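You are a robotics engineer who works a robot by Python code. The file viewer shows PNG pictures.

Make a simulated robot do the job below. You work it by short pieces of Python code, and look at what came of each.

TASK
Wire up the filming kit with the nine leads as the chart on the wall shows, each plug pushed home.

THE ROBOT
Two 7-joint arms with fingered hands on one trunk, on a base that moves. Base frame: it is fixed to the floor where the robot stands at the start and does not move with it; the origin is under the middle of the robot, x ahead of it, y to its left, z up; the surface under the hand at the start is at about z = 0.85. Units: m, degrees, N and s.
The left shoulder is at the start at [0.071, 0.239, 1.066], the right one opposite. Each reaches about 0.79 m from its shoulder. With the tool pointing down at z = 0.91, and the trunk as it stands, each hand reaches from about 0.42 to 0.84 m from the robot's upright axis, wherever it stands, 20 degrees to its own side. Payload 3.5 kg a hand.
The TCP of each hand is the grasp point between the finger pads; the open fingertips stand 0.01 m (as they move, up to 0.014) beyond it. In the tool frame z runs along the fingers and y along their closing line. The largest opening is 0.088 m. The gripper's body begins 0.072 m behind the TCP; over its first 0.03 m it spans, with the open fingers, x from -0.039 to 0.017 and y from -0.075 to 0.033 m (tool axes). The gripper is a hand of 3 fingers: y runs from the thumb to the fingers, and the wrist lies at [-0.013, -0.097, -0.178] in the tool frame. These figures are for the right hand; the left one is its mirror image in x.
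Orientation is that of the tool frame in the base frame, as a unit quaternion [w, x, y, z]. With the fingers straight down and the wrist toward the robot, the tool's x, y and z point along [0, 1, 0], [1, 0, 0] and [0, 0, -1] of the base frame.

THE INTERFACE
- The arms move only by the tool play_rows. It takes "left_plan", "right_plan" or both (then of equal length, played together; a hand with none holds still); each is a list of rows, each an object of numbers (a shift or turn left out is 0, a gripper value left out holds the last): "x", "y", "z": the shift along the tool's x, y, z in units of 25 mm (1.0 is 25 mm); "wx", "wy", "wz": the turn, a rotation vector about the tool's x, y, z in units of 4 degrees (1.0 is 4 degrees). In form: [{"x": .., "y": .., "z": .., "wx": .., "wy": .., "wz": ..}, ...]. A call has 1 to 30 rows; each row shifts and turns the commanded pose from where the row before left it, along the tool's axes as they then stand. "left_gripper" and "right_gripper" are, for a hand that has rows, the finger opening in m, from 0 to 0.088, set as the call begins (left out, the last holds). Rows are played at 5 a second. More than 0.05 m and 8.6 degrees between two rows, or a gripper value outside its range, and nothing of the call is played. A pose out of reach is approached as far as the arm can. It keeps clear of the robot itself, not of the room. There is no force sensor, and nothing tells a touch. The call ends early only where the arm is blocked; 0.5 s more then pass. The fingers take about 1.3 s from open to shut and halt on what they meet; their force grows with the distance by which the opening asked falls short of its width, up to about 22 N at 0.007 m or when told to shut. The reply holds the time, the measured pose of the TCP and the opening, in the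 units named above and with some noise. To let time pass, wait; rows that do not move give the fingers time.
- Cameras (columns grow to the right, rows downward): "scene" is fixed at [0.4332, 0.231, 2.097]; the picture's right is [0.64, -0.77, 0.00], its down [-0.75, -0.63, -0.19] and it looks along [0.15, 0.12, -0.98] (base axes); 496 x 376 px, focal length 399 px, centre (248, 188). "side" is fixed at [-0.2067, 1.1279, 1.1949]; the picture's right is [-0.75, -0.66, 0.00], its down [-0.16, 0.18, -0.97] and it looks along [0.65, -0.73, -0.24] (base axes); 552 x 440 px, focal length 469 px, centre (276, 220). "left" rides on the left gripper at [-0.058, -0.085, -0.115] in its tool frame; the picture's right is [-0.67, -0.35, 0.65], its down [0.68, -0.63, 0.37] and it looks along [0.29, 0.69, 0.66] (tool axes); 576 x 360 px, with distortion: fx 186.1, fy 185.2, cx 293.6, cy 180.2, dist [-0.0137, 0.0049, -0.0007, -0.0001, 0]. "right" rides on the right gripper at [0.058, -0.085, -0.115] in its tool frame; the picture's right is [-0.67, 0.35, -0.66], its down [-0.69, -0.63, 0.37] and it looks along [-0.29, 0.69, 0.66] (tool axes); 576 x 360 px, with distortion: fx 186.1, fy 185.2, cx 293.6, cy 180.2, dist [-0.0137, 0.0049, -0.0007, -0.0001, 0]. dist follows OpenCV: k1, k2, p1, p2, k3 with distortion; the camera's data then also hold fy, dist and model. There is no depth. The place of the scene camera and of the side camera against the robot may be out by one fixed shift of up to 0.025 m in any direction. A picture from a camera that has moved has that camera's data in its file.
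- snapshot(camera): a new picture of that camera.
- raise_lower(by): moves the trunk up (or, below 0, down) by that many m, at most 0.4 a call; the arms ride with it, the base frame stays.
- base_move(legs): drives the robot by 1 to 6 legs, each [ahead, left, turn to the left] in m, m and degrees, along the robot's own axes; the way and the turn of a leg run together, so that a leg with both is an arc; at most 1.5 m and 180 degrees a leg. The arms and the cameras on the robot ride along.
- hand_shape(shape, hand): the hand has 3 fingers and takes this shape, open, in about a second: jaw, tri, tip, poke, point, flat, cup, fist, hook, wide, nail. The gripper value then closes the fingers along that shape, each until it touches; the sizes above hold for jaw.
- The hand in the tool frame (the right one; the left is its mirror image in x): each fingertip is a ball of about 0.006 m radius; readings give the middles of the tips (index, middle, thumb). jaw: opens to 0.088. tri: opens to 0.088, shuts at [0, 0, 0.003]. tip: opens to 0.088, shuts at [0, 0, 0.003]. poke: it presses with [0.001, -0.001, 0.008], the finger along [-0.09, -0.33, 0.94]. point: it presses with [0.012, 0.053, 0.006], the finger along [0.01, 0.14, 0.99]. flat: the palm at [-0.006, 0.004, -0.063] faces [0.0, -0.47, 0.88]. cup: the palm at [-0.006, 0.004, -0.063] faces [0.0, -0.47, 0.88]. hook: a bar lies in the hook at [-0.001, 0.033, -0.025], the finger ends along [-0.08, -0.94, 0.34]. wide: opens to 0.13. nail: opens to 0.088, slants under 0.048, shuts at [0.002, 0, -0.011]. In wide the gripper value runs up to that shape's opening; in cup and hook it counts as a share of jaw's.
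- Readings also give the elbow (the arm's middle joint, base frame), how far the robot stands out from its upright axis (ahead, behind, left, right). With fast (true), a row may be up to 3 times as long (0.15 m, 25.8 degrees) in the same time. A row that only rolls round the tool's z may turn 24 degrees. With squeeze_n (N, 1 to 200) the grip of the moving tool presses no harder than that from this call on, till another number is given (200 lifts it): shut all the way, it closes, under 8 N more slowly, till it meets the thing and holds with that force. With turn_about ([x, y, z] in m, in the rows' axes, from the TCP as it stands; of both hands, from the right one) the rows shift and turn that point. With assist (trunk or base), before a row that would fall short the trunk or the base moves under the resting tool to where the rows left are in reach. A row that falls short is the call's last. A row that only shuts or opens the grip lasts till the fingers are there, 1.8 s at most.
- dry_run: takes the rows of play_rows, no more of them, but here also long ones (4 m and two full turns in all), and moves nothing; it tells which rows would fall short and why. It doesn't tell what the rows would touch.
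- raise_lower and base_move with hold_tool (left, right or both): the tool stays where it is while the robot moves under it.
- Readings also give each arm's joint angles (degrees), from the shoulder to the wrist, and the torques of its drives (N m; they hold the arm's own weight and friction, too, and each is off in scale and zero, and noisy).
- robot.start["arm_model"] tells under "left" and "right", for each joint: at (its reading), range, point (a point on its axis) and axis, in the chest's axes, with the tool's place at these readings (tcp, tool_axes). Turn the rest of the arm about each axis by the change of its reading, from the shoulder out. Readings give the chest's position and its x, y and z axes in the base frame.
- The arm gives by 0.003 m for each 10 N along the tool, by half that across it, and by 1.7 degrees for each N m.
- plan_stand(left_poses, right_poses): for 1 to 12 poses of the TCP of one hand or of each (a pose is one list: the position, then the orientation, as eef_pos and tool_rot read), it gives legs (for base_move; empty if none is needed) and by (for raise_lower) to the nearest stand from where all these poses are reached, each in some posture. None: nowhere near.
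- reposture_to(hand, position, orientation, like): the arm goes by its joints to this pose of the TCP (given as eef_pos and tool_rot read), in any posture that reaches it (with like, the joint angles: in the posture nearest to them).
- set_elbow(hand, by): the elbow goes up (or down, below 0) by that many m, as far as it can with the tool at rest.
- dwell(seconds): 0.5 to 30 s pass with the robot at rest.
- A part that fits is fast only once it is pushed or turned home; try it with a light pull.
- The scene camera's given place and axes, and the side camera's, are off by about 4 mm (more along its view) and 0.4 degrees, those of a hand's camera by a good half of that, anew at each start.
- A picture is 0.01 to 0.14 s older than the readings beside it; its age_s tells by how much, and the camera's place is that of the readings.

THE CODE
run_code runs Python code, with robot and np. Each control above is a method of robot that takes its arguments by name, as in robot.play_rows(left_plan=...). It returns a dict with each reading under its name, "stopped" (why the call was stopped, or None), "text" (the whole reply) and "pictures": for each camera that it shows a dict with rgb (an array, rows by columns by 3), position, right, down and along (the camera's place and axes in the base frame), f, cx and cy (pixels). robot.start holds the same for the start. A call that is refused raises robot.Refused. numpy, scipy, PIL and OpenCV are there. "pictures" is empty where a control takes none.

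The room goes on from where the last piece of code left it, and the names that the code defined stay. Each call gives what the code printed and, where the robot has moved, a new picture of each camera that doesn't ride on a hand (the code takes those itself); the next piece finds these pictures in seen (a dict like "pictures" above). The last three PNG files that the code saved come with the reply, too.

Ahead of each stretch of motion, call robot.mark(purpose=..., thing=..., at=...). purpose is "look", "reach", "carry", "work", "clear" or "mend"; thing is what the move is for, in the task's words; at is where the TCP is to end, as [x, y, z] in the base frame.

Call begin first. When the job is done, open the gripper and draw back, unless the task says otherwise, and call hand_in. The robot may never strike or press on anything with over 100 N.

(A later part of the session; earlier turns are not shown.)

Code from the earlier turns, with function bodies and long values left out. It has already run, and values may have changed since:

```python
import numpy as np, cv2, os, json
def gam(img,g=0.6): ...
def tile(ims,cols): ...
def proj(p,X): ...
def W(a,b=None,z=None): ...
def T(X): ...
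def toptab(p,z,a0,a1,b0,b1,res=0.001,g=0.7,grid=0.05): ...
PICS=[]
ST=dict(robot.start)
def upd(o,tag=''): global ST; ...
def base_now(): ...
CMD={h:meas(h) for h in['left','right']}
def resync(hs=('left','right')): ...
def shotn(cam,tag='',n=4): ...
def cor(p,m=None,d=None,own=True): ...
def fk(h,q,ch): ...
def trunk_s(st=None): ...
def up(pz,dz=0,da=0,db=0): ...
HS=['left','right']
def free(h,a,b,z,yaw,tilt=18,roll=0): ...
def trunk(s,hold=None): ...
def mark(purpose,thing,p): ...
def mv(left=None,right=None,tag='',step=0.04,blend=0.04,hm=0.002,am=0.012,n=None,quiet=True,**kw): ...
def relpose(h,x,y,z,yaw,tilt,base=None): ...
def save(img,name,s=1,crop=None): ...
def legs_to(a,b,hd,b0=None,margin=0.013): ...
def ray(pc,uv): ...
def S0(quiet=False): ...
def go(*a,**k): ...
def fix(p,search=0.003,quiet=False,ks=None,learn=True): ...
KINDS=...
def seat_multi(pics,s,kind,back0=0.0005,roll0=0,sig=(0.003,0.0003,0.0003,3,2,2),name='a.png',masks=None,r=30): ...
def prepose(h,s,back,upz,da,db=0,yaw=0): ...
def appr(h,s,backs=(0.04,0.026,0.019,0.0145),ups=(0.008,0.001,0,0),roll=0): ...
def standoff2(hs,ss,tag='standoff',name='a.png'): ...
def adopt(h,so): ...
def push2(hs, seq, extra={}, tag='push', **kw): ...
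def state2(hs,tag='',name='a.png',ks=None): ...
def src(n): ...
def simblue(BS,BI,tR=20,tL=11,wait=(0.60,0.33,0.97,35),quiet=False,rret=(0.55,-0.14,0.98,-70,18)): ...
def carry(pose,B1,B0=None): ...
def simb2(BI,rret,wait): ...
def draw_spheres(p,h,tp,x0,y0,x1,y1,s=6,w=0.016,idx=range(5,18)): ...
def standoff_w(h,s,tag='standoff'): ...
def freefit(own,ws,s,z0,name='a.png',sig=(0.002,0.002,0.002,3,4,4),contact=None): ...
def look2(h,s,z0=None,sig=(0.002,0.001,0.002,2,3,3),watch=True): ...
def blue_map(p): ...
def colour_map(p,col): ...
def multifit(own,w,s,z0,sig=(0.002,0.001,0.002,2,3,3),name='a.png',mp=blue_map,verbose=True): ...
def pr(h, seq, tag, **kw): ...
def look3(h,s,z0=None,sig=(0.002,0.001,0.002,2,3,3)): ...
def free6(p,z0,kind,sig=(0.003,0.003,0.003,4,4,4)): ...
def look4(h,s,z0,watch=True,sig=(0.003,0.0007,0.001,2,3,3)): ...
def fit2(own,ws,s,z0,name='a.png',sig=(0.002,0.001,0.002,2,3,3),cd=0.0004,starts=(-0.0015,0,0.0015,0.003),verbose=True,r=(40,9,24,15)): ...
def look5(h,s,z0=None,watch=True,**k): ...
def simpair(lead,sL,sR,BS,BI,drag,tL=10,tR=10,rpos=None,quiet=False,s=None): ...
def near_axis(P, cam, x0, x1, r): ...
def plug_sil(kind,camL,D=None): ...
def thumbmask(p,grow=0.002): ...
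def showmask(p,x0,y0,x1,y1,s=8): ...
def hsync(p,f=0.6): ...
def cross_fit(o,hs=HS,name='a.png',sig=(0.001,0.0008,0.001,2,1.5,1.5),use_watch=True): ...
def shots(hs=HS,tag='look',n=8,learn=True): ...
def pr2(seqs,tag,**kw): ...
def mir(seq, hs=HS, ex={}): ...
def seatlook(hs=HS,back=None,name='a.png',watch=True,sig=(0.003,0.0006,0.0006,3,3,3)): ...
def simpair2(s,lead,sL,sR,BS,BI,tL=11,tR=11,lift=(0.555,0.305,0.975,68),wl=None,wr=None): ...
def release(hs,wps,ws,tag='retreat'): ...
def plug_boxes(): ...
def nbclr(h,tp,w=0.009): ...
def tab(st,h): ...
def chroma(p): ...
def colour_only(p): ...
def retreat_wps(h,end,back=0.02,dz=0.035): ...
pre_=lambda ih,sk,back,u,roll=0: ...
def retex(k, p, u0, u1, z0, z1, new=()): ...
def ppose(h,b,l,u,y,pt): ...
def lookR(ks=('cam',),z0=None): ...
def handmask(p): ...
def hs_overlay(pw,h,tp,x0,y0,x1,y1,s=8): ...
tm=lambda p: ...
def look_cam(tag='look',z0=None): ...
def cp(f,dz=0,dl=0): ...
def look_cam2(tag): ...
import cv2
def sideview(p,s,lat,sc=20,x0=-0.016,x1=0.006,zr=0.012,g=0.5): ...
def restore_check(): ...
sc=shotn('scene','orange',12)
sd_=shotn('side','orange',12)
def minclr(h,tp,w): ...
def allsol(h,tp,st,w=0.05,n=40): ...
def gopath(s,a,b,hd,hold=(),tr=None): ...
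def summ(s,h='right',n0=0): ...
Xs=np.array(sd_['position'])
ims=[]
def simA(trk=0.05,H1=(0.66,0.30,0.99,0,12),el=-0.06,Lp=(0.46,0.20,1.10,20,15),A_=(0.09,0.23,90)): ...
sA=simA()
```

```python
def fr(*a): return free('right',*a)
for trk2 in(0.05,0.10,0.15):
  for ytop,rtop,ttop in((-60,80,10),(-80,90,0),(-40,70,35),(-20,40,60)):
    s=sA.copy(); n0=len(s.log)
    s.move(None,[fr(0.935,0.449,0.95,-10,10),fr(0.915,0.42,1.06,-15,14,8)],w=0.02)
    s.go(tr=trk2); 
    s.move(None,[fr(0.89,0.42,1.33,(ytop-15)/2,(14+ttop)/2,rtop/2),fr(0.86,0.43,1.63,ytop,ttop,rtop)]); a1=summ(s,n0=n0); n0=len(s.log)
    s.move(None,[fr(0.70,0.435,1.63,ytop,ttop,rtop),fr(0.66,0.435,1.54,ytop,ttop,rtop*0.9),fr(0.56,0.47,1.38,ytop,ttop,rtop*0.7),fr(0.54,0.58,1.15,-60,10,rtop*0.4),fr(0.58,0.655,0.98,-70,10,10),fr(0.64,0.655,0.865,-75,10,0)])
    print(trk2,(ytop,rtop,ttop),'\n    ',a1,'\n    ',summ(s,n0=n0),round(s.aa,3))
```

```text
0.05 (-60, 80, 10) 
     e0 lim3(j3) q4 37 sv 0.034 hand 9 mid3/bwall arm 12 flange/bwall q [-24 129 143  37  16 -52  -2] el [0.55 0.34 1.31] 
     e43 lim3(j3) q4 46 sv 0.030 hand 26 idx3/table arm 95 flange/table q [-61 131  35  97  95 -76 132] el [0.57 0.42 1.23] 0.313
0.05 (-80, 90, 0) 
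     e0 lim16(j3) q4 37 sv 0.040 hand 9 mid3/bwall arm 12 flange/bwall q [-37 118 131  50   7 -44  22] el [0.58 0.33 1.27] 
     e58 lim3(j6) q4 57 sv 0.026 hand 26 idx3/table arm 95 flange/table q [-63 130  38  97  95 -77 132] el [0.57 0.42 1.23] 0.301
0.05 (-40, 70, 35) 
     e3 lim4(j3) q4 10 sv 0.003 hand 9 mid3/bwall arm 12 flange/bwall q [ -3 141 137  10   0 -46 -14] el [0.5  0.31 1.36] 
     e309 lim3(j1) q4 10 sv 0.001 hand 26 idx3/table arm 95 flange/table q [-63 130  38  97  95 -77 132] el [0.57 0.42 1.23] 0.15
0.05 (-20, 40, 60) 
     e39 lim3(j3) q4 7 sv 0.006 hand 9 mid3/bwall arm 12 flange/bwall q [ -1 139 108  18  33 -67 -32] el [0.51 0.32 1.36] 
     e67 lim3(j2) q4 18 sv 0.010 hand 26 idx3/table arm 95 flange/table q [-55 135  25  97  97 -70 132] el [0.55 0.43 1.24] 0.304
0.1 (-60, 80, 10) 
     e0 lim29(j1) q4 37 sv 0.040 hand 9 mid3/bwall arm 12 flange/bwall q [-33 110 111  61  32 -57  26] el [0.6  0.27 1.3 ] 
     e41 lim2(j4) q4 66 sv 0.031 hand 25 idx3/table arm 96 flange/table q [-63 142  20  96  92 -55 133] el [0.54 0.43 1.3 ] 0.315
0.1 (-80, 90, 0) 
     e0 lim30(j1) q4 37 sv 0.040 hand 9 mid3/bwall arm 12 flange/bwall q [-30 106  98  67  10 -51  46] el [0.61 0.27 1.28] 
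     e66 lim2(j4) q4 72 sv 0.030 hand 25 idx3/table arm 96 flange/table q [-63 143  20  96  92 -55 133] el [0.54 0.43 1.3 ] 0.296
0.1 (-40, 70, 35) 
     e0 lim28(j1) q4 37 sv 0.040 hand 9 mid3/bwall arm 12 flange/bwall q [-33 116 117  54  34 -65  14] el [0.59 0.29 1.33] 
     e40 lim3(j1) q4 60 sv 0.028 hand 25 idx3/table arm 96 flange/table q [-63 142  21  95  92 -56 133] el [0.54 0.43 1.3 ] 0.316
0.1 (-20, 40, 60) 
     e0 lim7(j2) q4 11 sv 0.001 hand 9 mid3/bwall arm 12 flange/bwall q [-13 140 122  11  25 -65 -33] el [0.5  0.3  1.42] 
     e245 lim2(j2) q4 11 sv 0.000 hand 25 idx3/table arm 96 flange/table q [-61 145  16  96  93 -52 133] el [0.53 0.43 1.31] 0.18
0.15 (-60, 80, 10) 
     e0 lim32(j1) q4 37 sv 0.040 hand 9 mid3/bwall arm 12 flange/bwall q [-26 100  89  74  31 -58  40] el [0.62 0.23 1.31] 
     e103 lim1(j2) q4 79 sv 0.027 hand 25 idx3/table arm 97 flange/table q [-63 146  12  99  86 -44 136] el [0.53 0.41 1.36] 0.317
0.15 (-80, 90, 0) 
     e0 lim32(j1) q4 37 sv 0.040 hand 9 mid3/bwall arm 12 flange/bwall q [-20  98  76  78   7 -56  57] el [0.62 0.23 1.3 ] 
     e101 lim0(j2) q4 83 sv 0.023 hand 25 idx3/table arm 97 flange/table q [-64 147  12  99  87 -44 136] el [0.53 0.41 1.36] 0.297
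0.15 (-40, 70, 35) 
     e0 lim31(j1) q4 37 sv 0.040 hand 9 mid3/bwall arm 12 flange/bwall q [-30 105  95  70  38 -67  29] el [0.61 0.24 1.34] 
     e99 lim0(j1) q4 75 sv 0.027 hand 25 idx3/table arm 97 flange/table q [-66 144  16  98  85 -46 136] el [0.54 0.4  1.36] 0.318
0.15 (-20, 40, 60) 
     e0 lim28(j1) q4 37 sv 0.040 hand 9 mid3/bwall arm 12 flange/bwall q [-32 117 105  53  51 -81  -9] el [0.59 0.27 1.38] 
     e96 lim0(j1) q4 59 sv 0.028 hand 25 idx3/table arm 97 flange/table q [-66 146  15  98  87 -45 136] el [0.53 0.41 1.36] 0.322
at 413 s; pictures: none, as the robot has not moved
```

```python
def simB(trk2=0.15,ytop=-70,rtop=90,ttop=5,el=0,path2=None,verbose=True):
    s=sA.copy(); n0=len(s.log)
    s.move(None,[fr(0.935,0.449,0.95,-10,10),fr(0.915,0.42,1.06,-15,14,8)],w=0.02)
    s.go(tr=trk2); 
    s.move(None,[fr(0.89,0.42,1.33,(ytop-15)/2,(14+ttop)/2,rtop/2),fr(0.86,0.43,1.63,ytop,ttop,rtop)]); a1=summ(s,n0=n0); n0=len(s.log)
    s.move(None,[fr(0.72,0.435,1.63,ytop,ttop,rtop),fr(0.70,0.435,1.56,ytop,ttop,rtop)]); a2=summ(s,n0=n0); n0=len(s.log)
    if el: s.elbow('right',el)
    out=[a1,a2]
    for wp in path2:
        s.move(None,[fr(*wp)]); out.append(str(wp)+summ(s,n0=n0)); n0=len(s.log)
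    if verbose: print('\n    '.join(out))
    return s
for yt in(-50,-70):
  for el in(0,-0.1):
    print('==',yt,el)
    s=simB(0.15,yt,90,5,el,[(0.62,0.45,1.48,yt,5,90),(0.62,0.50,1.30,yt+10,5,75),(0.62,0.58,1.10,-40,8,50),(0.62,0.64,0.96,-50,10,20),(0.64,0.655,0.865,-55,10,0)])
```

```text
== -50 0
e0 lim33(j1) q4 37 sv 0.040 hand 9 mid3/bwall arm 12 flange/bwall q [-13  94  84  74  42 -38  22] el [0.63 0.23 1.28]
    e0 lim23(j4) q4 80 sv 0.063 hand 114 mid/bwall arm 181 flange/bwall q [-11  80  81 121  37 -75  52] el [0.63 0.22 1.2 ]
    (0.62, 0.45, 1.48, -50, 5, 90)e25 lim4(j4) q4 125 sv 0.074 hand 268 mid/bwall arm 207 elbow/sup q [-40  80  88 140  31 -89  84] el [0.62 0.16 1.23]
    (0.62, 0.5, 1.3, -40, 5, 75)e53 lim0(j4) q4 141 sv 0.074 hand 253 thb/lampp arm 198 elbow/lens q [-55  66  61 144   2 -72 108] el [0.59 0.09 1.2 ]
    (0.62, 0.58, 1.1, -40, 8, 50)e35 lim0(j4) q4 138 sv 0.035 hand 170 mid/lampp arm 211 elbow/lens q [ -42   96   15  138   21 -105  141] el [0.63 0.21 1.27]
    (0.62, 0.64, 0.96, -50, 10, 20)e0 lim8(j4) q4 114 sv 0.025 hand 117 thb3/table arm 158 hcam/table q [   9   76  -25  114   46 -105  120] el [0.62 0.3  1.15]
    (0.64, 0.655, 0.865, -55, 10, 0)e0 lim33(j4) q4 89 sv 0.092 hand 26 idx3/table arm 95 flange/table q [ 17  67 -29  89  57 -92 103] el [0.59 0.33 1.11]
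== -50 -0.1
e0 lim33(j1) q4 37 sv 0.040 hand 9 mid3/bwall arm 12 flange/bwall q [-13  94  84  74  42 -38  22] el [0.63 0.23 1.28]
    e0 lim23(j4) q4 80 sv 0.063 hand 114 mid/bwall arm 181 flange/bwall q [-11  80  81 121  37 -75  52] el [0.63 0.22 1.2 ]
    (0.62, 0.45, 1.48, -50, 5, 90)e25 lim3(j4) q4 121 sv 0.073 hand 255 mid/bwall arm 188 elbow/screen q [-50  80  94 141  30 -89  90] el [0.62 0.14 1.25]
    (0.62, 0.5, 1.3, -40, 5, 75)e54 lim0(j4) q4 141 sv 0.074 hand 253 thb/lampp arm 216 elbow/lens q [-61  68  63 144   1 -74 113] el [0.59 0.08 1.22]
    (0.62, 0.58, 1.1, -40, 8, 50)e35 lim0(j4) q4 137 sv 0.035 hand 170 mid/lampp arm 224 elbow/lens q [ -51  102   21  137   23 -106  148] el [0.62 0.23 1.29]
    (0.62, 0.64, 0.96, -50, 10, 20)e28 lim4(j1) q4 112 sv 0.029 hand 119 thb3/table arm 165 hcam/table q [-62 140  18 112  54 -68 153] el [0.55 0.39 1.36]
    (0.64, 0.655, 0.865, -55, 10, 0)e90 lim1(j1) q4 101 sv 0.057 hand 26 idx3/table arm 96 flange/table q [-65 142  13 101  66 -38 130] el [0.54 0.39 1.36]
== -70 0
e0 lim33(j1) q4 37 sv 0.040 hand 9 mid3/bwall arm 12 flange/bwall q [-17  96  77  79  11 -52  51] el [0.62 0.23 1.29]
    e0 lim23(j4) q4 83 sv 0.082 hand 117 mid/bwall arm 202 flange/bwall q [-15  87  73 121  22 -94  65] el [0.63 0.22 1.24]
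    (0.62, 0.45, 1.48, -70, 5, 90)e0 lim3(j4) q4 125 sv 0.061 hand 271 mid/bwall arm 255 elbow/sup q [ -43   90   81  141   33 -126   99] el [0.62 0.19 1.27]
    (0.62, 0.5, 1.3, -60, 5, 75)e28 lim0(j4) q4 141 sv 0.039 hand 253 thb/lampp arm 280 elbow/bwall q [ -54   93   53  144   40 -141  142] el [0.62 0.19 1.28]
    (0.62, 0.58, 1.1, -40, 8, 50)e27 lim0(j4) q4 136 sv 0.039 hand 170 mid/lampp arm 228 hcam/table q [ -59  104   27  136   24 -107  151] el [0.62 0.24 1.3 ]
    (0.62, 0.64, 0.96, -50, 10, 20)e28 lim3(j1) q4 112 sv 0.041 hand 119 thb3/table arm 165 hcam/table q [-63 139  19 112  54 -69 152] el [0.55 0.38 1.36]
    (0.64, 0.655, 0.865, -55, 10, 0)e89 lim0(j1) q4 101 sv 0.058 hand 26 idx3/table arm 96 flange/table q [-66 141  15 101  66 -39 130] el [0.55 0.39 1.35]
== -70 -0.1
e0 lim33(j1) q4 37 sv 0.040 hand 9 mid3/bwall arm 12 flange/bwall q [-17  96  77  79  11 -52  51] el [0.62 0.23 1.29]
    e0 lim23(j4) q4 83 sv 0.082 hand 117 mid/bwall arm 202 flange/bwall q [-15  87  73 121  22 -94  65] el [0.63 0.22 1.24]
    (0.62, 0.45, 1.48, -70, 5, 90)e0 lim3(j4) q4 121 sv 0.062 hand 257 mid/bwall arm 186 elbow/screen q [ -51   90   87  141   35 -127  102] el [0.62 0.18 1.28]
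    (0.62, 0.5, 1.3, -60, 5, 75)e28 lim0(j4) q4 141 sv 0.039 hand 253 thb/lampp arm 279 elbow/bwall q [ -51   92   52  144   39 -141  140] el [0.62 0.19 1.27]
    (0.62, 0.58, 1.1, -40, 8, 50)e28 lim0(j4) q4 136 sv 0.040 hand 170 mid/lampp arm 228 hcam/table q [ -59  104   27  136   24 -107  151] el [0.62 0.24 1.3 ]
    (0.62, 0.64, 0.96, -50, 10, 20)e28 lim3(j1) q4 112 sv 0.041 hand 119 thb3/table arm 165 hcam/table q [-63 139  19 112  54 -69 152] el [0.55 0.38 1.36]
    (0.64, 0.655, 0.865, -55, 10, 0)e89 lim0(j1) q4 101 sv 0.058 hand 26 idx3/table arm 96 flange/table q [-66 141  14 101  66 -39 130] el [0.55 0.39 1.35]
at 413 s; pictures: none, as the robot has not moved
```

```python
def simC(trk2=0.10,H2=(0.70,0.45,1.25,-15,12,55),top=(0.73,0.43,1.61,-65,5,90),Lp=None):
    s=sA.copy(); n0=len(s.log); out=[]
    def lg(t):
        nonlocal n0; out.append(t+' '+summ(s,n0=n0)+' aa %.0f'%(min(l[2] for l in s.log[n0:])*1000)); n0=len(s.log)
    s.move(None,[fr(0.935,0.449,0.95,-10,10),fr(0.915,0.42,1.06,-12,14,8),fr(0.82,0.41,1.17,-15,12,35)],w=0.02)
    if trk2!=s.s: s.go(tr=trk2)
    s.move(None,[fr(*H2)]); lg('H2')
    gopath(s,0.056,0.54,0,hold=('right',)); lg('turn')
    s.move([free('left',0.46,0.84,1.05,10,15)],[fr(*top)]); lg('top')
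    a,b,z,y,t,r=top
    s.move(None,[fr(0.68,0.435,z-0.02,y,t,r),fr(0.60,0.44,1.48,y,t,r*0.9)]); lg('touch')
    s.move(None,[fr(0.55,0.50,1.30,y,t,r*0.6),fr(0.55,0.62,1.10,-70,8,r*0.3),fr(0.60,0.655,1.02,-75,10,0)]); lg('lay')
    s.go(tr=-0.03,hold=('left','right')); lg('trunk')
    s.move(None,[fr(0.64,0.655,0.865,-75,10,0)]); lg('set')
    print('\n   '.join(out)); return s
for trk2 in(0.05,0.10,0.15):
    print('==',trk2); sC=simC(trk2)
```

```text
== 0.05
H2 e0 lim21(j4) q4 37 sv 0.040 hand 9 mid3/bwall arm 12 flange/bwall q [-28  54 104 123 102 -76  22] el [0.58 0.15 1.01] aa 342
   turn e0 lim22(j4) q4 73 sv 0.058 hand 210 mid/lampp arm 92 elbow/table q [ 80  47 -23  73 131 -55 -30] el [0.4  0.17 1.11] aa 309
   top e0 lim35(j5) q4 42 sv 0.029 hand 221 thb/lampp arm 195 elbow/table q [122  35 -28  42  37 -21  31] el [0.39 0.28 1.3 ] aa 324
   touch e0 lim39(j4) q4 53 sv 0.050 hand 244 mid/bwall arm 241 ua3/table q [ 95  42 -14 105  39 -72  60] el [0.42 0.21 1.18] aa 334
   lay e0 lim18(j4) q4 75 sv 0.069 hand 163 mid3/lampp arm 158 elbow/table q [  92    5  -46   75   78 -128   95] el [0.42 0.4  1.09] aa 79
   trunk e0 lim14(j6) q4 76 sv 0.069 hand 163 mid3/lampp arm 129 elbow/table q [ 110    8  -40   78  100 -150  112] el [0.46 0.41 1.05] aa 79
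   set e0 lim16(j6) q4 77 sv 0.068 hand 26 idx3/table arm 29 elbow/table q [  92    6  -48   77   69 -123   92] el [0.46 0.39 0.95] aa 72
== 0.1
H2 e0 lim16(j4) q4 37 sv 0.040 hand 9 mid3/bwall arm 12 flange/bwall q [-23  47  92 128  94 -74  18] el [0.56 0.15 1.02] aa 342
   turn e0 lim17(j4) q4 68 sv 0.073 hand 210 mid/lampp arm 96 elbow/table q [ 69  33  -9  68 121 -66 -33] el [0.39 0.21 1.11] aa 295
   top e0 lim45(j5) q4 50 sv 0.045 hand 221 thb/lampp arm 196 elbow/table q [105  24  -2  50  32 -25  12] el [0.4  0.31 1.29] aa 310
   touch e0 lim35(j4) q4 59 sv 0.061 hand 244 mid/bwall arm 212 elbow/table q [ 79  15   5 109  32 -73  33] el [0.41 0.31 1.14] aa 337
   lay e0 lim4(j2) q4 68 sv 0.086 hand 163 mid3/lampp arm 71 elbow/table q [  69  -19  -15   68   29 -120   63] el [0.33 0.46 1.06] aa 79
   trunk e12 lim3(j6) q4 70 sv 0.076 hand 163 mid3/lampp arm 55 elbow/table q [  99  -19   -4   75   56 -161   88] el [0.4  0.5  0.98] aa 79
   set e5 lim3(j6) q4 76 sv 0.078 hand 26 idx3/table arm -21 elbow/table q [  82   -7  -29   76   49 -130   80] el [0.42 0.43 0.9 ] aa 72
== 0.15
H2 e0 lim13(j4) q4 37 sv 0.040 hand 9 mid3/bwall arm 12 flange/bwall q [-20  39  83 131  88 -72  12] el [0.53 0.15 1.02] aa 342
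   turn e0 lim14(j4) q4 61 sv 0.072 hand 210 mid/lampp arm 104 elbow/table q [ 63  23   0  61 116 -73 -40] el [0.36 0.24 1.14] aa 285
   top e0 lim38(j2) q4 55 sv 0.049 hand 221 thb/lampp arm 219 elbow/table q [ 93  15  11  55  34 -24  -5] el [0.39 0.33 1.29] aa 297
   touch e0 lim21(j2) q4 64 sv 0.062 hand 244 mid/bwall arm 212 elbow/table q [ 68  -2  14 111  29 -67  13] el [0.36 0.37 1.13] aa 339
   lay e0 lim3(j2) q4 60 sv 0.082 hand 163 mid3/lampp arm 103 elbow/table q [  62  -20  -17   60   21 -106   57] el [0.31 0.46 1.1 ] aa 79
   trunk e11 lim3(j2) q4 62 sv 0.078 hand 163 mid3/lampp arm 55 elbow/table q [  99  -20   -3   75   55 -161   87] el [0.4  0.5  0.98] aa 79
   set e4 lim3(j2) q4 76 sv 0.079 hand 26 idx3/table arm -22 elbow/table q [  82   -7  -29   76   48 -130   79] el [0.42 0.43 0.9 ] aa 72
at 413 s; pictures: none, as the robot has not moved
```

```python
for H1 in((0.66,0.30,0.99,0,12,0),(0.66,0.32,0.97,0,12,25),(0.66,0.32,0.97,0,12,40),(0.66,0.36,0.97,-10,12,35)):
  for el in(0,-0.05):
    s=S0(True)
    s.move([up(CMD['left'],0.04,-0.03,0.02),relpose('left',0.46,0.26,0.98,20,15)],[up(CMD['right'],0.04,-0.03,0.03),fr(*H1)],'raise',w=0.04); a0=summ(s); aa=s.aa
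    n0=len(s.log); s.go(tr=0.05,hold=('right',)); a1=summ(s,n0=n0)
    if el: s.elbow('right',el)
    n0=len(s.log); gopath(s,0.09,0.23,90,hold=('right',)); a2=summ(s,n0=n0); aa2=s.aa; n0=len(s.log)
    s.move(None,[fr(0.78,0.35,1.02,-5,12,H1[5]/2),fr(0.90,0.39,1.0,-10,12),fr(0.935,0.449,0.935,-10,10)],'reach',w=0.05); s.move(None,[fr(0.937,0.449,0.862,-10,10)])
    print(H1,el,'aa %.0f %.0f'%(aa*1000,aa2*1000),'\n   ',a0,'\n   ',a1,'\n   ',a2,'\n   ',summ(s,n0=n0))
print(summ(s,'left'))
```

```text
(0.66, 0.3, 0.99, 0, 12, 0) 0 aa 171 216 
    e0 lim10(j5) q4 78 sv 0.079 hand 57 mid3/lens arm 52 fa1/michead q [120  43 -59  78 131 -88  -3] el [ 0.49 -0.02  1.06] 
    e0 lim35(j5) q4 68 sv 0.077 hand 106 mid/sup arm 111 ua3/table q [ 93  33 -63  68 120 -73 -22] el [ 0.44 -0.01  1.13] 
    e159 lim0(j2) q4 70 sv 0.035 hand 102 mid/sup arm 175 flange/sup q [  58  147 -113  117  151  -21  -61] el [0.54 0.18 1.3 ] 
    e149 lim0(j2) q4 44 sv 0.029 hand 0 thb4/rail arm 16 hcam/sup q [ 110  130 -143   63  161  -38  -62] el [0.61 0.23 1.18]
(0.66, 0.3, 0.99, 0, 12, 0) -0.05 aa 171 216 
    e0 lim10(j5) q4 78 sv 0.079 hand 57 mid3/lens arm 52 fa1/michead q [120  43 -59  78 131 -88  -3] el [ 0.49 -0.02  1.06] 
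    e0 lim35(j5) q4 68 sv 0.077 hand 106 mid/sup arm 111 ua3/table q [ 93  33 -63  68 120 -73 -22] el [ 0.44 -0.01  1.13] 
    e0 lim8(j1) q4 70 sv 0.040 hand 106 mid/sup arm 120 elbow/table q [-58  28  89 126 129 -97 -10] el [0.45 0.01 1.04] 
    e0 lim9(j1) q4 34 sv 0.036 hand 4 thb4/rail arm 12 flange/bwall q [ -9  73  48  34 108 -78 -46] el [0.62 0.27 1.05]
(0.66, 0.32, 0.97, 0, 12, 25) 0 aa 165 222 
    e0 lim10(j5) q4 78 sv 0.079 hand 57 mid3/lens arm 52 fa1/michead q [104  48 -51  90 123 -59 -14] el [ 0.49 -0.07  0.99] 
    e0 lim41(j5) q4 73 sv 0.071 hand 100 thb/sup arm 76 elbow/table q [ 78  34 -53  73 123 -53 -41] el [ 0.42 -0.04  1.06] 
    e0 lim3(j1) q4 75 sv 0.044 hand 100 thb/sup arm 118 elbow/table q [-62  18  75 123 138 -64 -45] el [ 0.4  -0.01  1.04] 
    e0 lim3(j1) q4 34 sv 0.032 hand 4 thb4/rail arm 12 flange/bwall q [-16  78  31  34 128 -70 -50] el [0.63 0.26 1.07]
(0.66, 0.32, 0.97, 0, 12, 25) -0.05 aa 165 222 
    e0 lim10(j5) q4 78 sv 0.079 hand 57 mid3/lens arm 52 fa1/michead q [104  48 -51  90 123 -59 -14] el [ 0.49 -0.07  0.99] 
    e0 lim41(j5) q4 73 sv 0.071 hand 100 thb/sup arm 76 elbow/table q [ 78  34 -53  73 123 -53 -41] el [ 0.42 -0.04  1.06] 
    e0 lim10(j1) q4 74 sv 0.081 hand 100 thb/sup arm 78 elbow/table q [-56  16  79 123 135 -71 -39] el [0.4  0.   1.01] 
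    e0 lim3(j1) q4 34 sv 0.032 hand 4 thb4/rail arm 12 flange/bwall q [-16  78  31  34 128 -70 -50] el [0.63 0.26 1.07]
(0.66, 0.32, 0.97, 0, 12, 40) 0 aa 174 226 
    e0 lim10(j5) q4 78 sv 0.071 hand 57 mid3/lens arm 23 elbow/table q [ 94  49 -45  94 125 -44 -26] el [ 0.48 -0.09  0.95] 
    e0 lim32(j5) q4 72 sv 0.070 hand 99 thb/sup arm 32 elbow/table q [ 68  31 -44  72 132 -49 -56] el [ 0.41 -0.04  1.01] 
    e0 lim3(j1) q4 74 sv 0.071 hand 99 thb/sup arm 87 elbow/table q [-62  14  69 119 156 -58 -67] el [ 0.38 -0.01  1.03] 
    e0 lim3(j1) q4 34 sv 0.031 hand 4 thb4/rail arm 12 flange/bwall q [-17  79  29  34 131 -68 -51] el [0.63 0.26 1.08]
(0.66, 0.32, 0.97, 0, 12, 40) -0.05 aa 174 226 
    e0 lim10(j5) q4 78 sv 0.071 hand 57 mid3/lens arm 23 elbow/table q [ 94  49 -45  94 125 -44 -26] el [ 0.48 -0.09  0.95] 
    e0 lim32(j5) q4 72 sv 0.070 hand 99 thb/sup arm 32 elbow/table q [ 68  31 -44  72 132 -49 -56] el [ 0.41 -0.04  1.01] 
    e0 lim19(j1) q4 74 sv 0.080 hand 99 thb/sup arm 20 elbow/table q [-47   9  81 119 145 -73 -47] el [0.38 0.03 0.96] 
    e0 lim6(j1) q4 34 sv 0.032 hand 4 thb4/rail arm 12 flange/bwall q [-17  78  31  34 128 -69 -50] el [0.63 0.26 1.07]
(0.66, 0.36, 0.97, -10, 12, 35) 0 aa 141 198 
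    e0 lim10(j5) q4 78 sv 0.055 hand 57 mid3/lens arm 52 fa1/michead q [103  47 -55  98  97 -39   5] el [ 0.49 -0.06  0.98] 
    e0 lim48(j4) q4 79 sv 0.045 hand 100 mid/sup arm 68 elbow/table q [ 75  32 -56  79 107 -31 -32] el [ 0.42 -0.03  1.04] 
    e0 lim3(j1) q4 81 sv 0.032 hand 100 mid/sup arm 112 elbow/table q [-63  15  67 131 126 -39 -45] el [ 0.39 -0.01  1.04] 
    e0 lim3(j1) q4 34 sv 0.031 hand 4 thb4/rail arm 12 flange/bwall q [-17  79  29  34 130 -69 -50] el [0.63 0.26 1.07]
(0.66, 0.36, 0.97, -10, 12, 35) -0.05 aa 141 198 
    e0 lim10(j5) q4 78 sv 0.055 hand 57 mid3/lens arm 52 fa1/michead q [103  47 -55  98  97 -39   5] el [ 0.49 -0.06  0.98] 
    e0 lim48(j4) q4 79 sv 0.045 hand 100 mid/sup arm 68 elbow/table q [ 75  32 -56  79 107 -31 -32] el [ 0.42 -0.03  1.04] 
    e0 lim5(j1) q4 80 sv 0.039 hand 100 mid/sup arm 66 elbow/table q [-61  15  69 131 124 -41 -43] el [ 0.38 -0.01  1.03] 
    e0 lim3(j1) q4 34 sv 0.031 hand 4 thb4/rail arm 12 flange/bwall q [-17  79  30  34 130 -69 -50] el [0.63 0.26 1.07]
e0 lim17(j5) q4 82 sv 0.086 hand 64 mid/sup arm 94 ua3/table q [112 100 -83 116 141 -68 -18] el [-0.42  0.39  1.25]
at 413 s; pictures: none, as the robot has not moved
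```

```python
for trk in(0.03,0.05):
 for zR,rollR,el in((0.99,0,0),(0.97,15,0),(0.97,15,-0.05),(0.97,25,0)):
  for mid in(45,90):
    s=S0(True)
    s.move([up(CMD['left'],0.04,-0.03,0.02),relpose('left',0.46,0.26,0.98,20,15)],[up(CMD['right'],0.03,-0.02,0.01),fr(0.66,0.0,zR,0,12,rollR)],'raise',w=0.04); a0=summ(s)
    n0=len(s.log); s.go(tr=trk,hold=('right',)); a1=summ(s,n0=n0)
    if el: s.elbow('right',el)
    n0=len(s.log)
    if mid==45:
        gopath(s,0.0,0.25,45); hp=T(s.t['right'][0]); gopath(s,0.09,0.23,90,hold=('right',)); wps=[]
    else:
        gopath(s,0.09,0.23,90); hp=T(s.t['right'][0]); wps=[fr(0.66,0.58,1.0,40,12,rollR)]
    a2=summ(s,n0=n0); n0=len(s.log)
    s.move(None,wps+[fr(0.78,0.37,1.01,0,12,rollR/2),fr(0.90,0.39,1.0,-10,12),fr(0.935,0.449,0.935,-10,10)],'reach',w=0.05); s.move(None,[fr(0.937,0.449,0.862,-10,10)])
    print(trk,zR,rollR,el,mid,np.round(hp,2),'\n   ',a1,'\n   ',a2,'\n   ',summ(s,n0=n0))
```

```text
0.03 0.99 0 0 45 [0.62 0.48 0.99] 
    e0 lim10(j5) q4 75 sv 0.083 hand 85 mid/lens arm 95 fa2/michead q [ 80  69 -51  75 144 -91 -43] el [ 0.36 -0.18  1.11] 
    e42 lim2(j2) q4 75 sv 0.069 hand 78 thb2/lens arm 98 flange/lens q [ 89 145 -95 111 161 -72 -59] el [0.57 0.18 1.21] 
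    e64 lim0(j2) q4 43 sv 0.031 hand 1 thb4/rail arm 17 flange/bwall q [ 103  130 -135   63  162  -41  -61] el [0.61 0.24 1.17]
0.03 0.99 0 0 90 [0.36 0.83 0.99] 
    e0 lim10(j5) q4 75 sv 0.083 hand 85 mid/lens arm 95 fa2/michead q [ 80  69 -51  75 144 -91 -43] el [ 0.36 -0.18  1.11] 
    e0 lim20(j5) q4 75 sv 0.083 hand 79 thb2/lens arm 98 flange/lens q [ 80  69 -51  75 144 -91 -43] el [0.54 0.53 1.11] 
    e54 lim0(j2) q4 43 sv 0.031 hand 1 thb4/rail arm 17 flange/bwall q [ 104  130 -135   63  162  -41  -60] el [0.61 0.24 1.17]
0.03 0.97 15 0 45 [0.62 0.48 0.97] 
    e0 lim5(j5) q4 72 sv 0.077 hand 84 mid2/lens arm 56 wrist/michead q [ 68  66 -39  72 151 -89 -51] el [ 0.35 -0.19  1.07] 
    e0 lim3(j5) q4 72 sv 0.049 hand 75 thb/mix arm 65 flange/lens q [-48  55  70 113 151 -86 -44] el [0.57 0.11 1.05] 
    e0 lim3(j1) q4 37 sv 0.035 hand 4 thb4/rail arm 12 flange/bwall q [-22  79  37  37 130 -71 -47] el [0.63 0.26 1.06]
0.03 0.97 15 0 90 [0.36 0.83 0.97] 
    e0 lim5(j5) q4 72 sv 0.077 hand 84 mid2/lens arm 56 wrist/michead q [ 68  66 -39  72 151 -89 -51] el [ 0.35 -0.19  1.07] 
    e0 lim13(j5) q4 72 sv 0.077 hand 77 thb3/lens arm 67 flange/lens q [ 68  66 -39  72 151 -89 -51] el [0.55 0.52 1.07] 
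    e0 lim4(j5) q4 37 sv 0.036 hand 4 thb4/rail arm 12 flange/bwall q [-21  78  40  37 126 -73 -46] el [0.63 0.26 1.06]
0.03 0.97 15 -0.05 45 [0.62 0.48 0.97] 
    e0 lim5(j5) q4 72 sv 0.077 hand 84 mid2/lens arm 56 wrist/michead q [ 68  66 -39  72 151 -89 -51] el [ 0.35 -0.19  1.07] 
    e0 lim16(j5) q4 71 sv 0.082 hand 75 thb/mix arm 65 flange/lens q [ -34   50   71  113  148 -101  -30] el [0.57 0.14 0.99] 
    e0 lim17(j5) q4 37 sv 0.040 hand 4 thb4/rail arm 12 flange/bwall q [-13  74  52  37 111 -80 -43] el [0.62 0.26 1.04]
0.03 0.97 15 -0.05 90 [0.36 0.83 0.97] 
    e0 lim5(j5) q4 72 sv 0.077 hand 84 mid2/lens arm 56 wrist/michead q [ 68  66 -39  72 151 -89 -51] el [ 0.35 -0.19  1.07] 
    e0 lim24(j5) q4 71 sv 0.083 hand 77 thb3/lens arm 67 flange/lens q [  61   55  -16   71  140 -105  -39] el [0.52 0.53 1.02] 
    e0 lim23(j5) q4 37 sv 0.041 hand 4 thb4/rail arm 12 flange/bwall q [-11  72  55  37 106 -83 -42] el [0.62 0.27 1.03]
0.03 0.97 25 0 45 [0.62 0.48 0.97] 
    e0 lim5(j5) q4 68 sv 0.075 hand 84 mid2/lens arm 33 wrist/michead q [ 60  59 -23  68 152 -96 -49] el [ 0.35 -0.18  1.03] 
    e0 lim3(j5) q4 68 sv 0.070 hand 74 thb/mix arm 47 wrist/lens q [-45  51  67 109 157 -86 -48] el [0.56 0.11 1.02] 
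    e0 lim3(j1) q4 37 sv 0.034 hand 4 thb4/rail arm 12 flange/bwall q [-23  80  35  37 133 -70 -48] el [0.63 0.26 1.07]
0.03 0.97 25 0 90 [0.36 0.83 0.97] 
    e0 lim5(j5) q4 68 sv 0.075 hand 84 mid2/lens arm 33 wrist/michead q [ 60  59 -23  68 152 -96 -49] el [ 0.35 -0.18  1.03] 
    e0 lim12(j5) q4 68 sv 0.075 hand 76 thb3/lens arm 48 wrist/lens q [ 60  59 -23  68 152 -96 -49] el [0.54 0.52 1.03] 
    e0 lim6(j1) q4 37 sv 0.035 hand 4 thb4/rail arm 12 flange/bwall q [-22  79  38  37 129 -72 -47] el [0.63 0.26 1.06]
0.05 0.99 0 0 45 [0.62 0.48 0.99] 
    e0 lim10(j5) q4 72 sv 0.081 hand 85 mid/lens arm 95 fa2/michead q [ 77  66 -52  72 143 -90 -46] el [ 0.36 -0.17  1.13] 
    e33 lim3(j5) q4 72 sv 0.067 hand 78 thb2/lens arm 98 flange/lens q [ 82 143 -97 113 161 -63 -67] el [0.57 0.17 1.25] 
    e55 lim0(j2) q4 44 sv 0.029 hand 1 thb4/rail arm 16 hcam/sup q [ 109  129 -143   63  163  -38  -63] el [0.61 0.23 1.18]
0.05 0.99 0 0 90 [0.36 0.83 0.99] 
    e0 lim10(j5) q4 72 sv 0.081 hand 85 mid/lens arm 95 fa2/michead q [ 77  66 -52  72 143 -90 -46] el [ 0.36 -0.17  1.13] 
    e0 lim21(j5) q4 72 sv 0.081 hand 79 thb2/lens arm 98 flange/lens q [ 77  66 -52  72 143 -90 -46] el [0.53 0.53 1.13] 
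    e55 lim0(j2) q4 44 sv 0.029 hand 0 thb4/rail arm 16 hcam/sup q [ 109  130 -143   63  162  -38  -63] el [0.61 0.23 1.18]
0.05 0.97 15 0 45 [0.62 0.48 0.97] 
    e0 lim5(j5) q4 68 sv 0.074 hand 84 mid2/lens arm 56 wrist/michead q [ 66  63 -40  68 150 -89 -55] el [ 0.35 -0.18  1.08] 
    e0 lim4(j5) q4 68 sv 0.052 hand 75 thb/mix arm 65 flange/lens q [-53  57  64 112 149 -78 -51] el [0.57 0.1  1.08] 
    e0 lim3(j1) q4 34 sv 0.032 hand 4 thb4/rail arm 12 flange/bwall q [-17  78  31  34 128 -70 -50] el [0.63 0.26 1.07]
0.05 0.97 15 0 90 [0.36 0.83 0.97] 
    e0 lim5(j5) q4 68 sv 0.074 hand 84 mid2/lens arm 56 wrist/michead q [ 66  63 -40  68 150 -89 -55] el [ 0.35 -0.18  1.08] 
    e0 lim14(j5) q4 68 sv 0.074 hand 77 thb3/lens arm 67 flange/lens q [ 66  63 -40  68 150 -89 -55] el [0.54 0.52 1.08] 
    e0 lim3(j1) q4 34 sv 0.032 hand 4 thb4/rail arm 12 flange/bwall q [-17  78  31  34 128 -70 -50] el [0.63 0.26 1.07]
0.05 0.97 15 -0.05 45 [0.62 0.48 0.97] 
    e0 lim5(j5) q4 68 sv 0.074 hand 84 mid2/lens arm 56 wrist/michead q [ 66  63 -40  68 150 -89 -55] el [ 0.35 -0.18  1.08] 
    e0 lim20(j5) q4 67 sv 0.080 hand 75 thb/mix arm 65 flange/lens q [-36  51  66 112 144 -96 -35] el [0.56 0.13 1.01] 
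    e0 lim17(j1) q4 34 sv 0.035 hand 4 thb4/rail arm 12 flange/bwall q [-11  74  45  34 112 -77 -46] el [0.62 0.27 1.05]
0.05 0.97 15 -0.05 90 [0.36 0.83 0.97] 
    e0 lim5(j5) q4 68 sv 0.074 hand 84 mid2/lens arm 56 wrist/michead q [ 66  63 -40  68 150 -89 -55] el [ 0.35 -0.18  1.08] 
    e0 lim27(j5) q4 67 sv 0.080 hand 77 thb3/lens arm 67 flange/lens q [  59   52  -17   67  137 -105  -43] el [0.51 0.52 1.03] 
    e0 lim21(j1) q4 34 sv 0.036 hand 4 thb4/rail arm 12 flange/bwall q [ -9  72  49  34 107 -79 -45] el [0.62 0.27 1.05]
0.05 0.97 25 0 45 [0.62 0.48 0.97] 
    e0 lim5(j5) q4 63 sv 0.071 hand 84 mid2/lens arm 33 wrist/michead q [ 58  56 -24  63 150 -97 -53] el [ 0.35 -0.17  1.04] 
    e0 lim4(j5) q4 63 sv 0.071 hand 74 thb/mix arm 47 wrist/lens q [-47  53  62 109 156 -81 -55] el [0.56 0.1  1.05] 
    e0 lim3(j1) q4 34 sv 0.031 hand 4 thb4/rail arm 12 flange/bwall q [-17  79  29  34 131 -69 -50] el [0.63 0.26 1.07]
0.05 0.97 25 0 90 [0.36 0.83 0.97] 
    e0 lim5(j5) q4 63 sv 0.071 hand 84 mid2/lens arm 33 wrist/michead q [ 58  56 -24  63 150 -97 -53] el [ 0.35 -0.17  1.04] 
    e0 lim14(j5) q4 63 sv 0.071 hand 76 thb3/lens arm 48 wrist/lens q [ 58  56 -24  63 150 -97 -53] el [0.53 0.52 1.04] 
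    e0 lim4(j1) q4 34 sv 0.031 hand 4 thb4/rail arm 12 flange/bwall q [-17  79  30  34 130 -69 -50] el [0.63 0.26 1.07]
at 413 s; pictures: none, as the robot has not moved
```

```python
mark('reach','orange lead',W(0.935,0.449,0.935))
mv([up(CMD['left'],0.04,-0.03,0.02),relpose('left',0.46,0.26,0.98,20,15)],[up(CMD['right'],0.03,-0.02,0.01),fr(0.66,0.0,0.97,0,12,15)],'raise',right_gripper=0.05,left_gripper=0.022,squeeze_n=14)
trunk(0.05,hold='right')
print(trunk_s(),T(ST['right_elbow']),ST['right_joint angles'],T(ST['left_eef_pos']),T(ST['right_eef_pos']),ST['stopped'])
s=S0(); s.elbow('right',1.03-T(ST['right_elbow'])[2]); gopath(s,0.0,0.25,45); gopath(s,0.09,0.23,90,hold=('right',))
```

```text
raise left at [0.5167 0.5268 0.9808] err mm [-1.1 -3.1  0.8] deg [-0.06  0.2   0.34] w 0.019
  raise right at [0.6591 0.     0.9671] err mm [-0.9  0.  -2.9] deg [-0.15 -0.04 -0.03] w 0.0483
0.05000000000000002 [ 0.3473 -0.1861  1.0951] [68.4, 65.4, -46.7, 68.6, 153.5, -85.0, -58.5] [0.5172 0.5273 1.1093] [0.6589 0.0002 0.9659] None
elbow | arms apart 344
   r lim 12(j5) q4 67 sv 0.074 hand 86 mid2/lens arm 57 wrist/michead q [  59   51  -15   67  137 -106  -41] el [ 0.36 -0.15  1.03]
drive[ 0.    0.25 45.  ] | arms apart 344
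   l lim 25(j5) q4 115 sv 0.081 hand 269 idx3/table arm 257 shoulder/table q [ 78  96 -42 115 139 -78  -8] el [-0.24  0.74  1.21]
   r lim 27(j5) q4 67 sv 0.081 hand 73 thb/mix arm 64 flange/lens q [  59   51  -15   67  137 -106  -41] el [0.51 0.16 1.03]
drive[ 0.09  0.23 90.  ] | arms apart 345
   l lim 25(j5) q4 115 sv 0.081 hand 309 idx3/table arm 409 flange/table q [ 78  96 -42 115 139 -78  -8] el [-0.42  0.4   1.21]
   r lim 20(j5) q4 69 sv 0.082 hand 120 thb2/sup arm 75 elbow/table q [-35  50  66 113 144 -98 -33] el [0.56 0.13 1.  ]
at 419 s; pictures: scene, side
```

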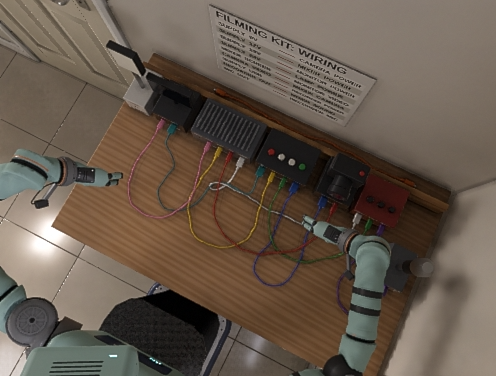

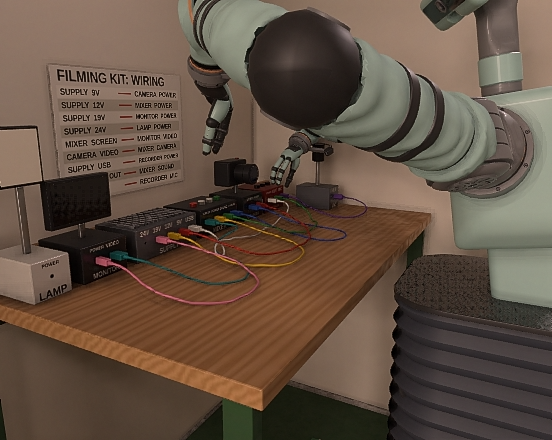

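```python
pb=shotn('right','camside',8)
o=upd(robot.set_elbow(hand='right',by=-0.065),'elbow'); resync(); print(o['stopped'],T(ST['right_elbow']),ST['right_joint angles'])
o=go(0.0,0.25,45); print(o['stopped'],base_now(),T(ST['right_elbow']),ST['right_joint angles'],T(ST['right_eef_pos']),ST['stands out'])
s=S0(); gopath(s,0.09,0.23,90,hold=('right',))
save(tile([gam(shotn('left','room',2)['rgb']),gam(shotn('right','room',2)['rgb']),gam(pb['rgb'])],2),'a.png')
```

```text
None [ 0.3578 -0.1586  1.0261] [58.5, 51.8, -15.3, 68.1, 136.7, -105.0, -42.4]
legs [[-0.052, 0.001, 29.12], [-0.011, 0.0, 15.68]]
None (np.float64(0.00045259163870873246), np.float64(0.2535052566729309), 45.3) [0.5137 0.1574 1.0309] [58.6, 51.9, -15.4, 68.0, 136.8, -104.9, -42.5] [0.6172 0.484  0.9666] [0.628, 0.26, 0.582, 0.502]
drive[ 0.09  0.23 90.  ] | arms apart 344
   l lim 25(j5) q4 115 sv 0.081 hand 308 idx3/table arm 408 flange/table q [ 79  96 -42 115 139 -78  -8] el [-0.42  0.4   1.21]
   r lim 20(j5) q4 69 sv 0.082 hand 118 thb2/sup arm 75 elbow/table q [-35  51  66 113 144 -97 -33] el [0.57 0.13 1.01]
at 423 s; pictures: scene, side, a.png
```

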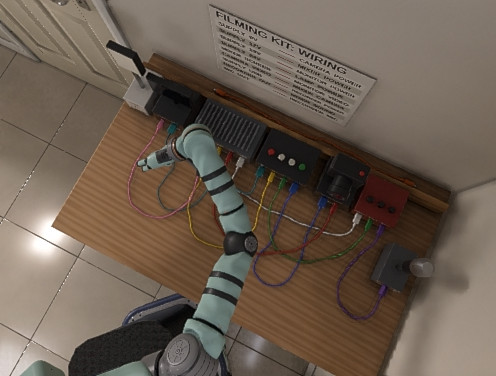

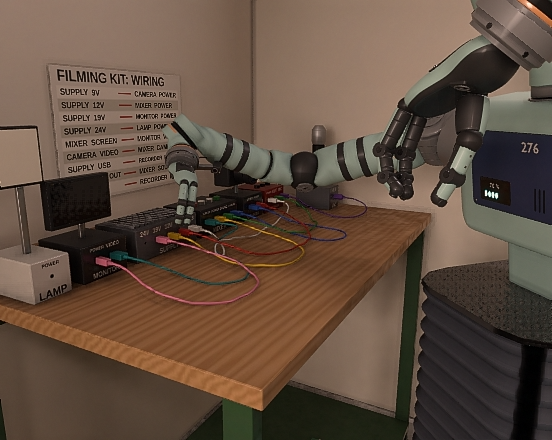

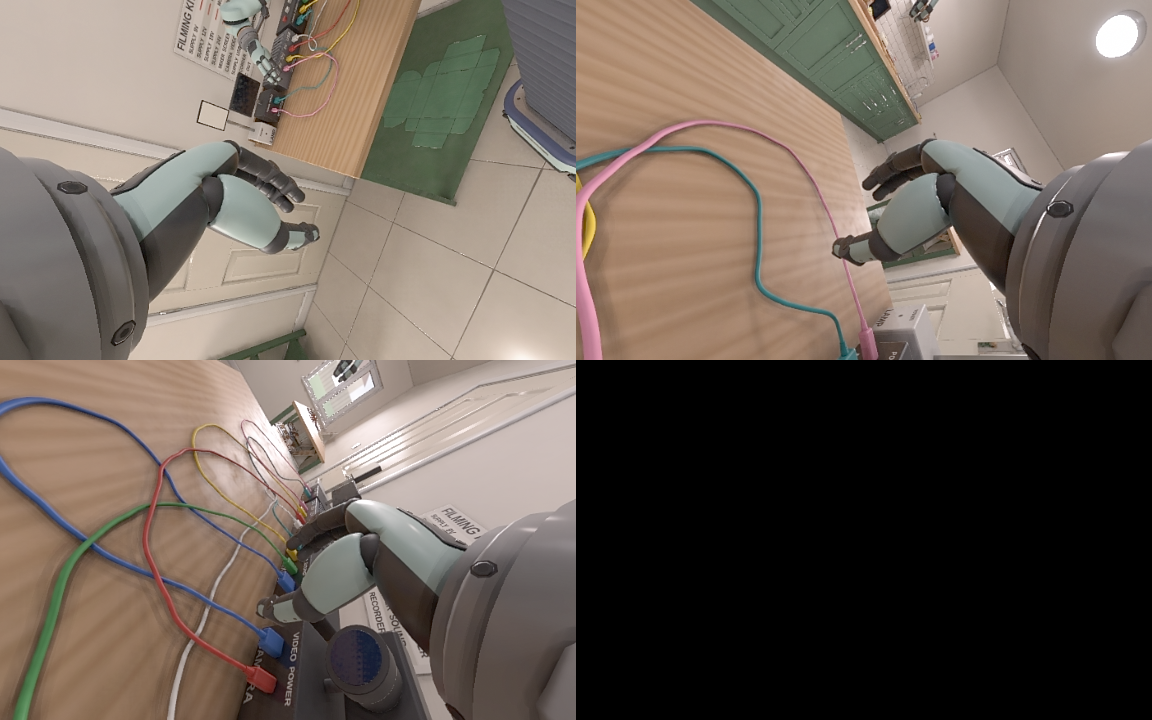

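```python
pr_=PICS[-1]; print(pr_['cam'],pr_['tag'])
src('ray')
save(cv2.resize(gam(pr_['rgb'])[0:200,100:460],None,fx=4,fy=4),'b.png')
fix(pb,search=0.004,ks=['cam','mix'],learn=False)
nm=np.zeros((360,576),np.uint8)
seat_multi([pb],'cam POWER','dc',masks=[nm],sig=(0.003,0.0004,0.0004,5,3,3),name='a.png')
seat_multi([pb],'cam VIDEO',KINDS['cam VIDEO'],masks=[nm],sig=(0.003,0.0004,0.0004,5,3,3),name='c.png')
```

```text
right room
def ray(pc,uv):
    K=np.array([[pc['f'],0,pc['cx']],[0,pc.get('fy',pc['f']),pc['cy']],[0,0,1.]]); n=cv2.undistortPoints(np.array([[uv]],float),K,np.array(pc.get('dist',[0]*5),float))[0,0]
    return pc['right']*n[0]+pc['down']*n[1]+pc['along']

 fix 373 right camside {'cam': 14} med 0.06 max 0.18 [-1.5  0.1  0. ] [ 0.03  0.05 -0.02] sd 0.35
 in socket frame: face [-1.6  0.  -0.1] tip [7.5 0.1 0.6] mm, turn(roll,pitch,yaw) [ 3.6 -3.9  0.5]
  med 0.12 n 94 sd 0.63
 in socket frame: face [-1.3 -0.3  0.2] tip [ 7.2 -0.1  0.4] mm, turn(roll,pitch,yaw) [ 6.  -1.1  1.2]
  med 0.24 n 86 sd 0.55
at 423 s; pictures: b.png, a.png, c.png
```

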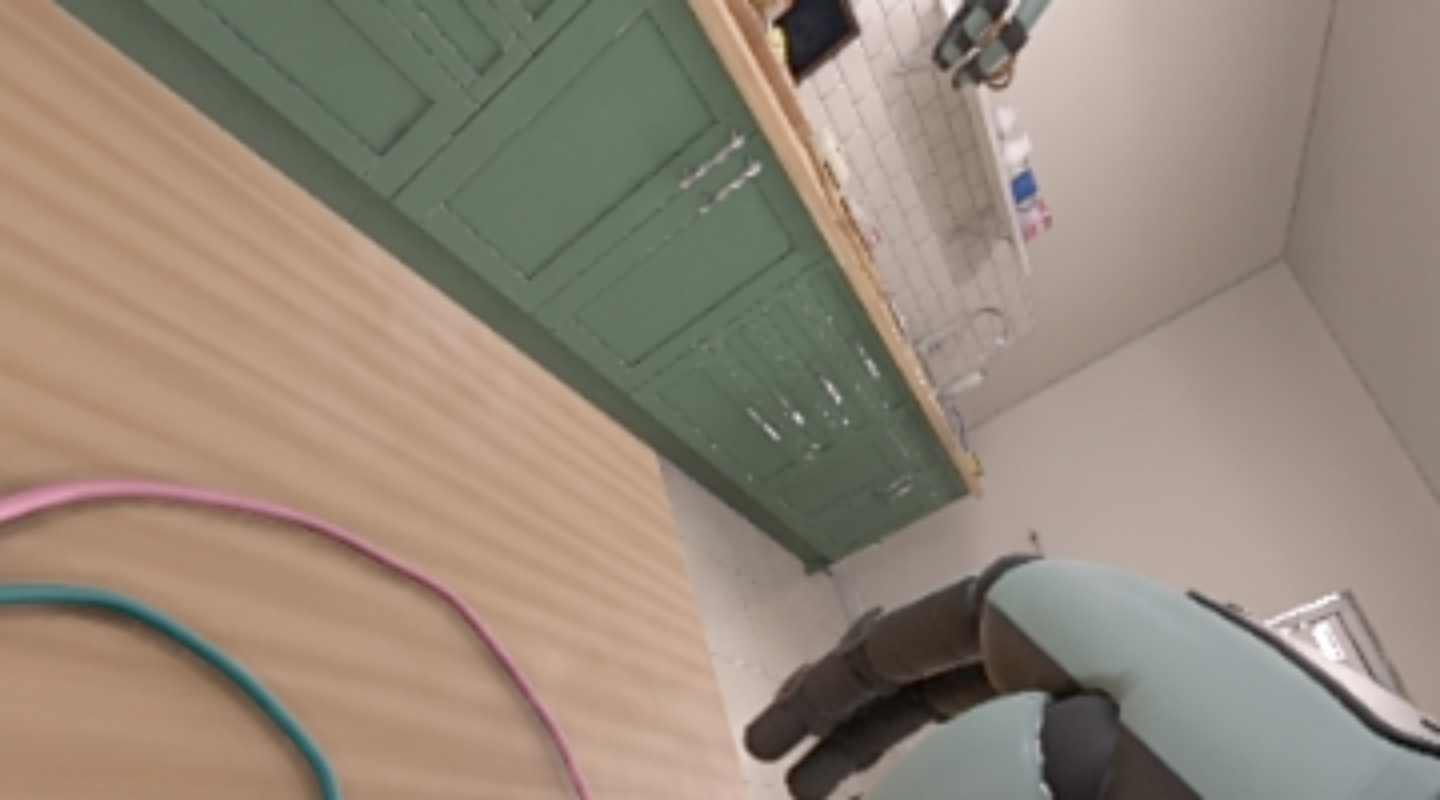

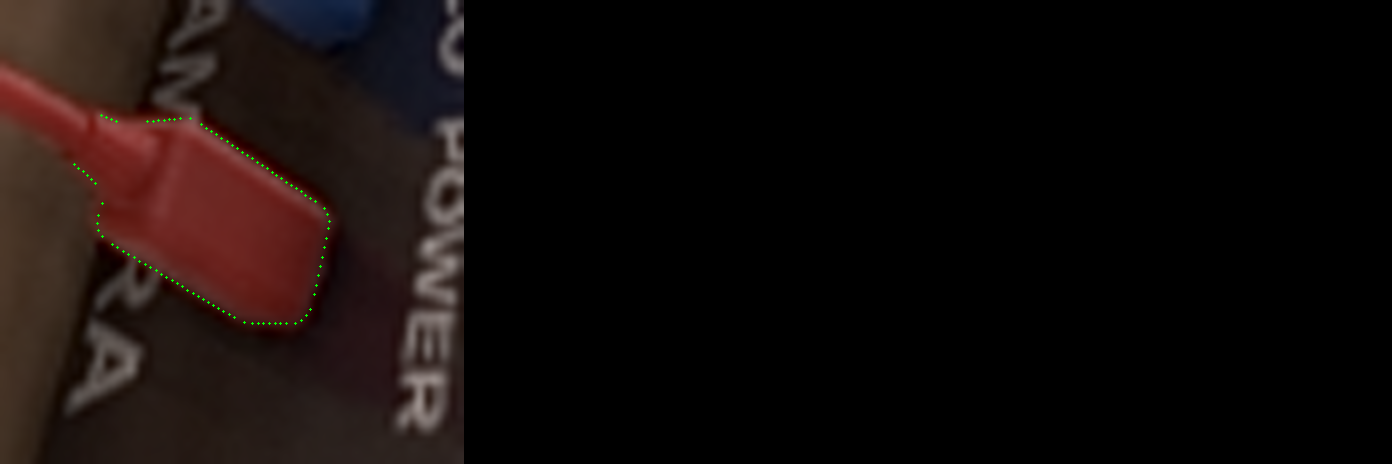

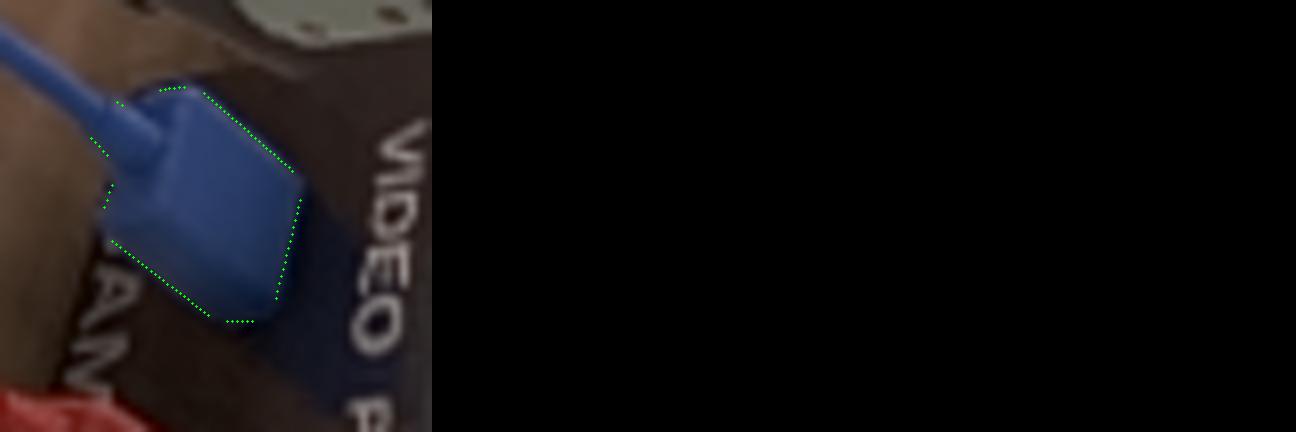

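```python
for uv in((668,462),(735,513),(803,567)):
    d=ray(pr_,(100+uv[0]/4,uv[1]/4)); X=np.array(pr_['position'])+d*(-pr_['position'][2]/d[2]); print(np.round(T(X),2))
print(legs_to(0.09,0.23,90))
```

```text
[-1.13  2.42  0.  ]
[-1.12  2.9   0.  ]
[-1.1   3.55  0.  ]
[[0.0026339424675686438, -0.017262609199883205, 15.644999999999998], [0.0038654917112091363, -0.07648263659518442, 29.055000000000007]]
at 423 s; pictures: none, as the robot has not moved
```

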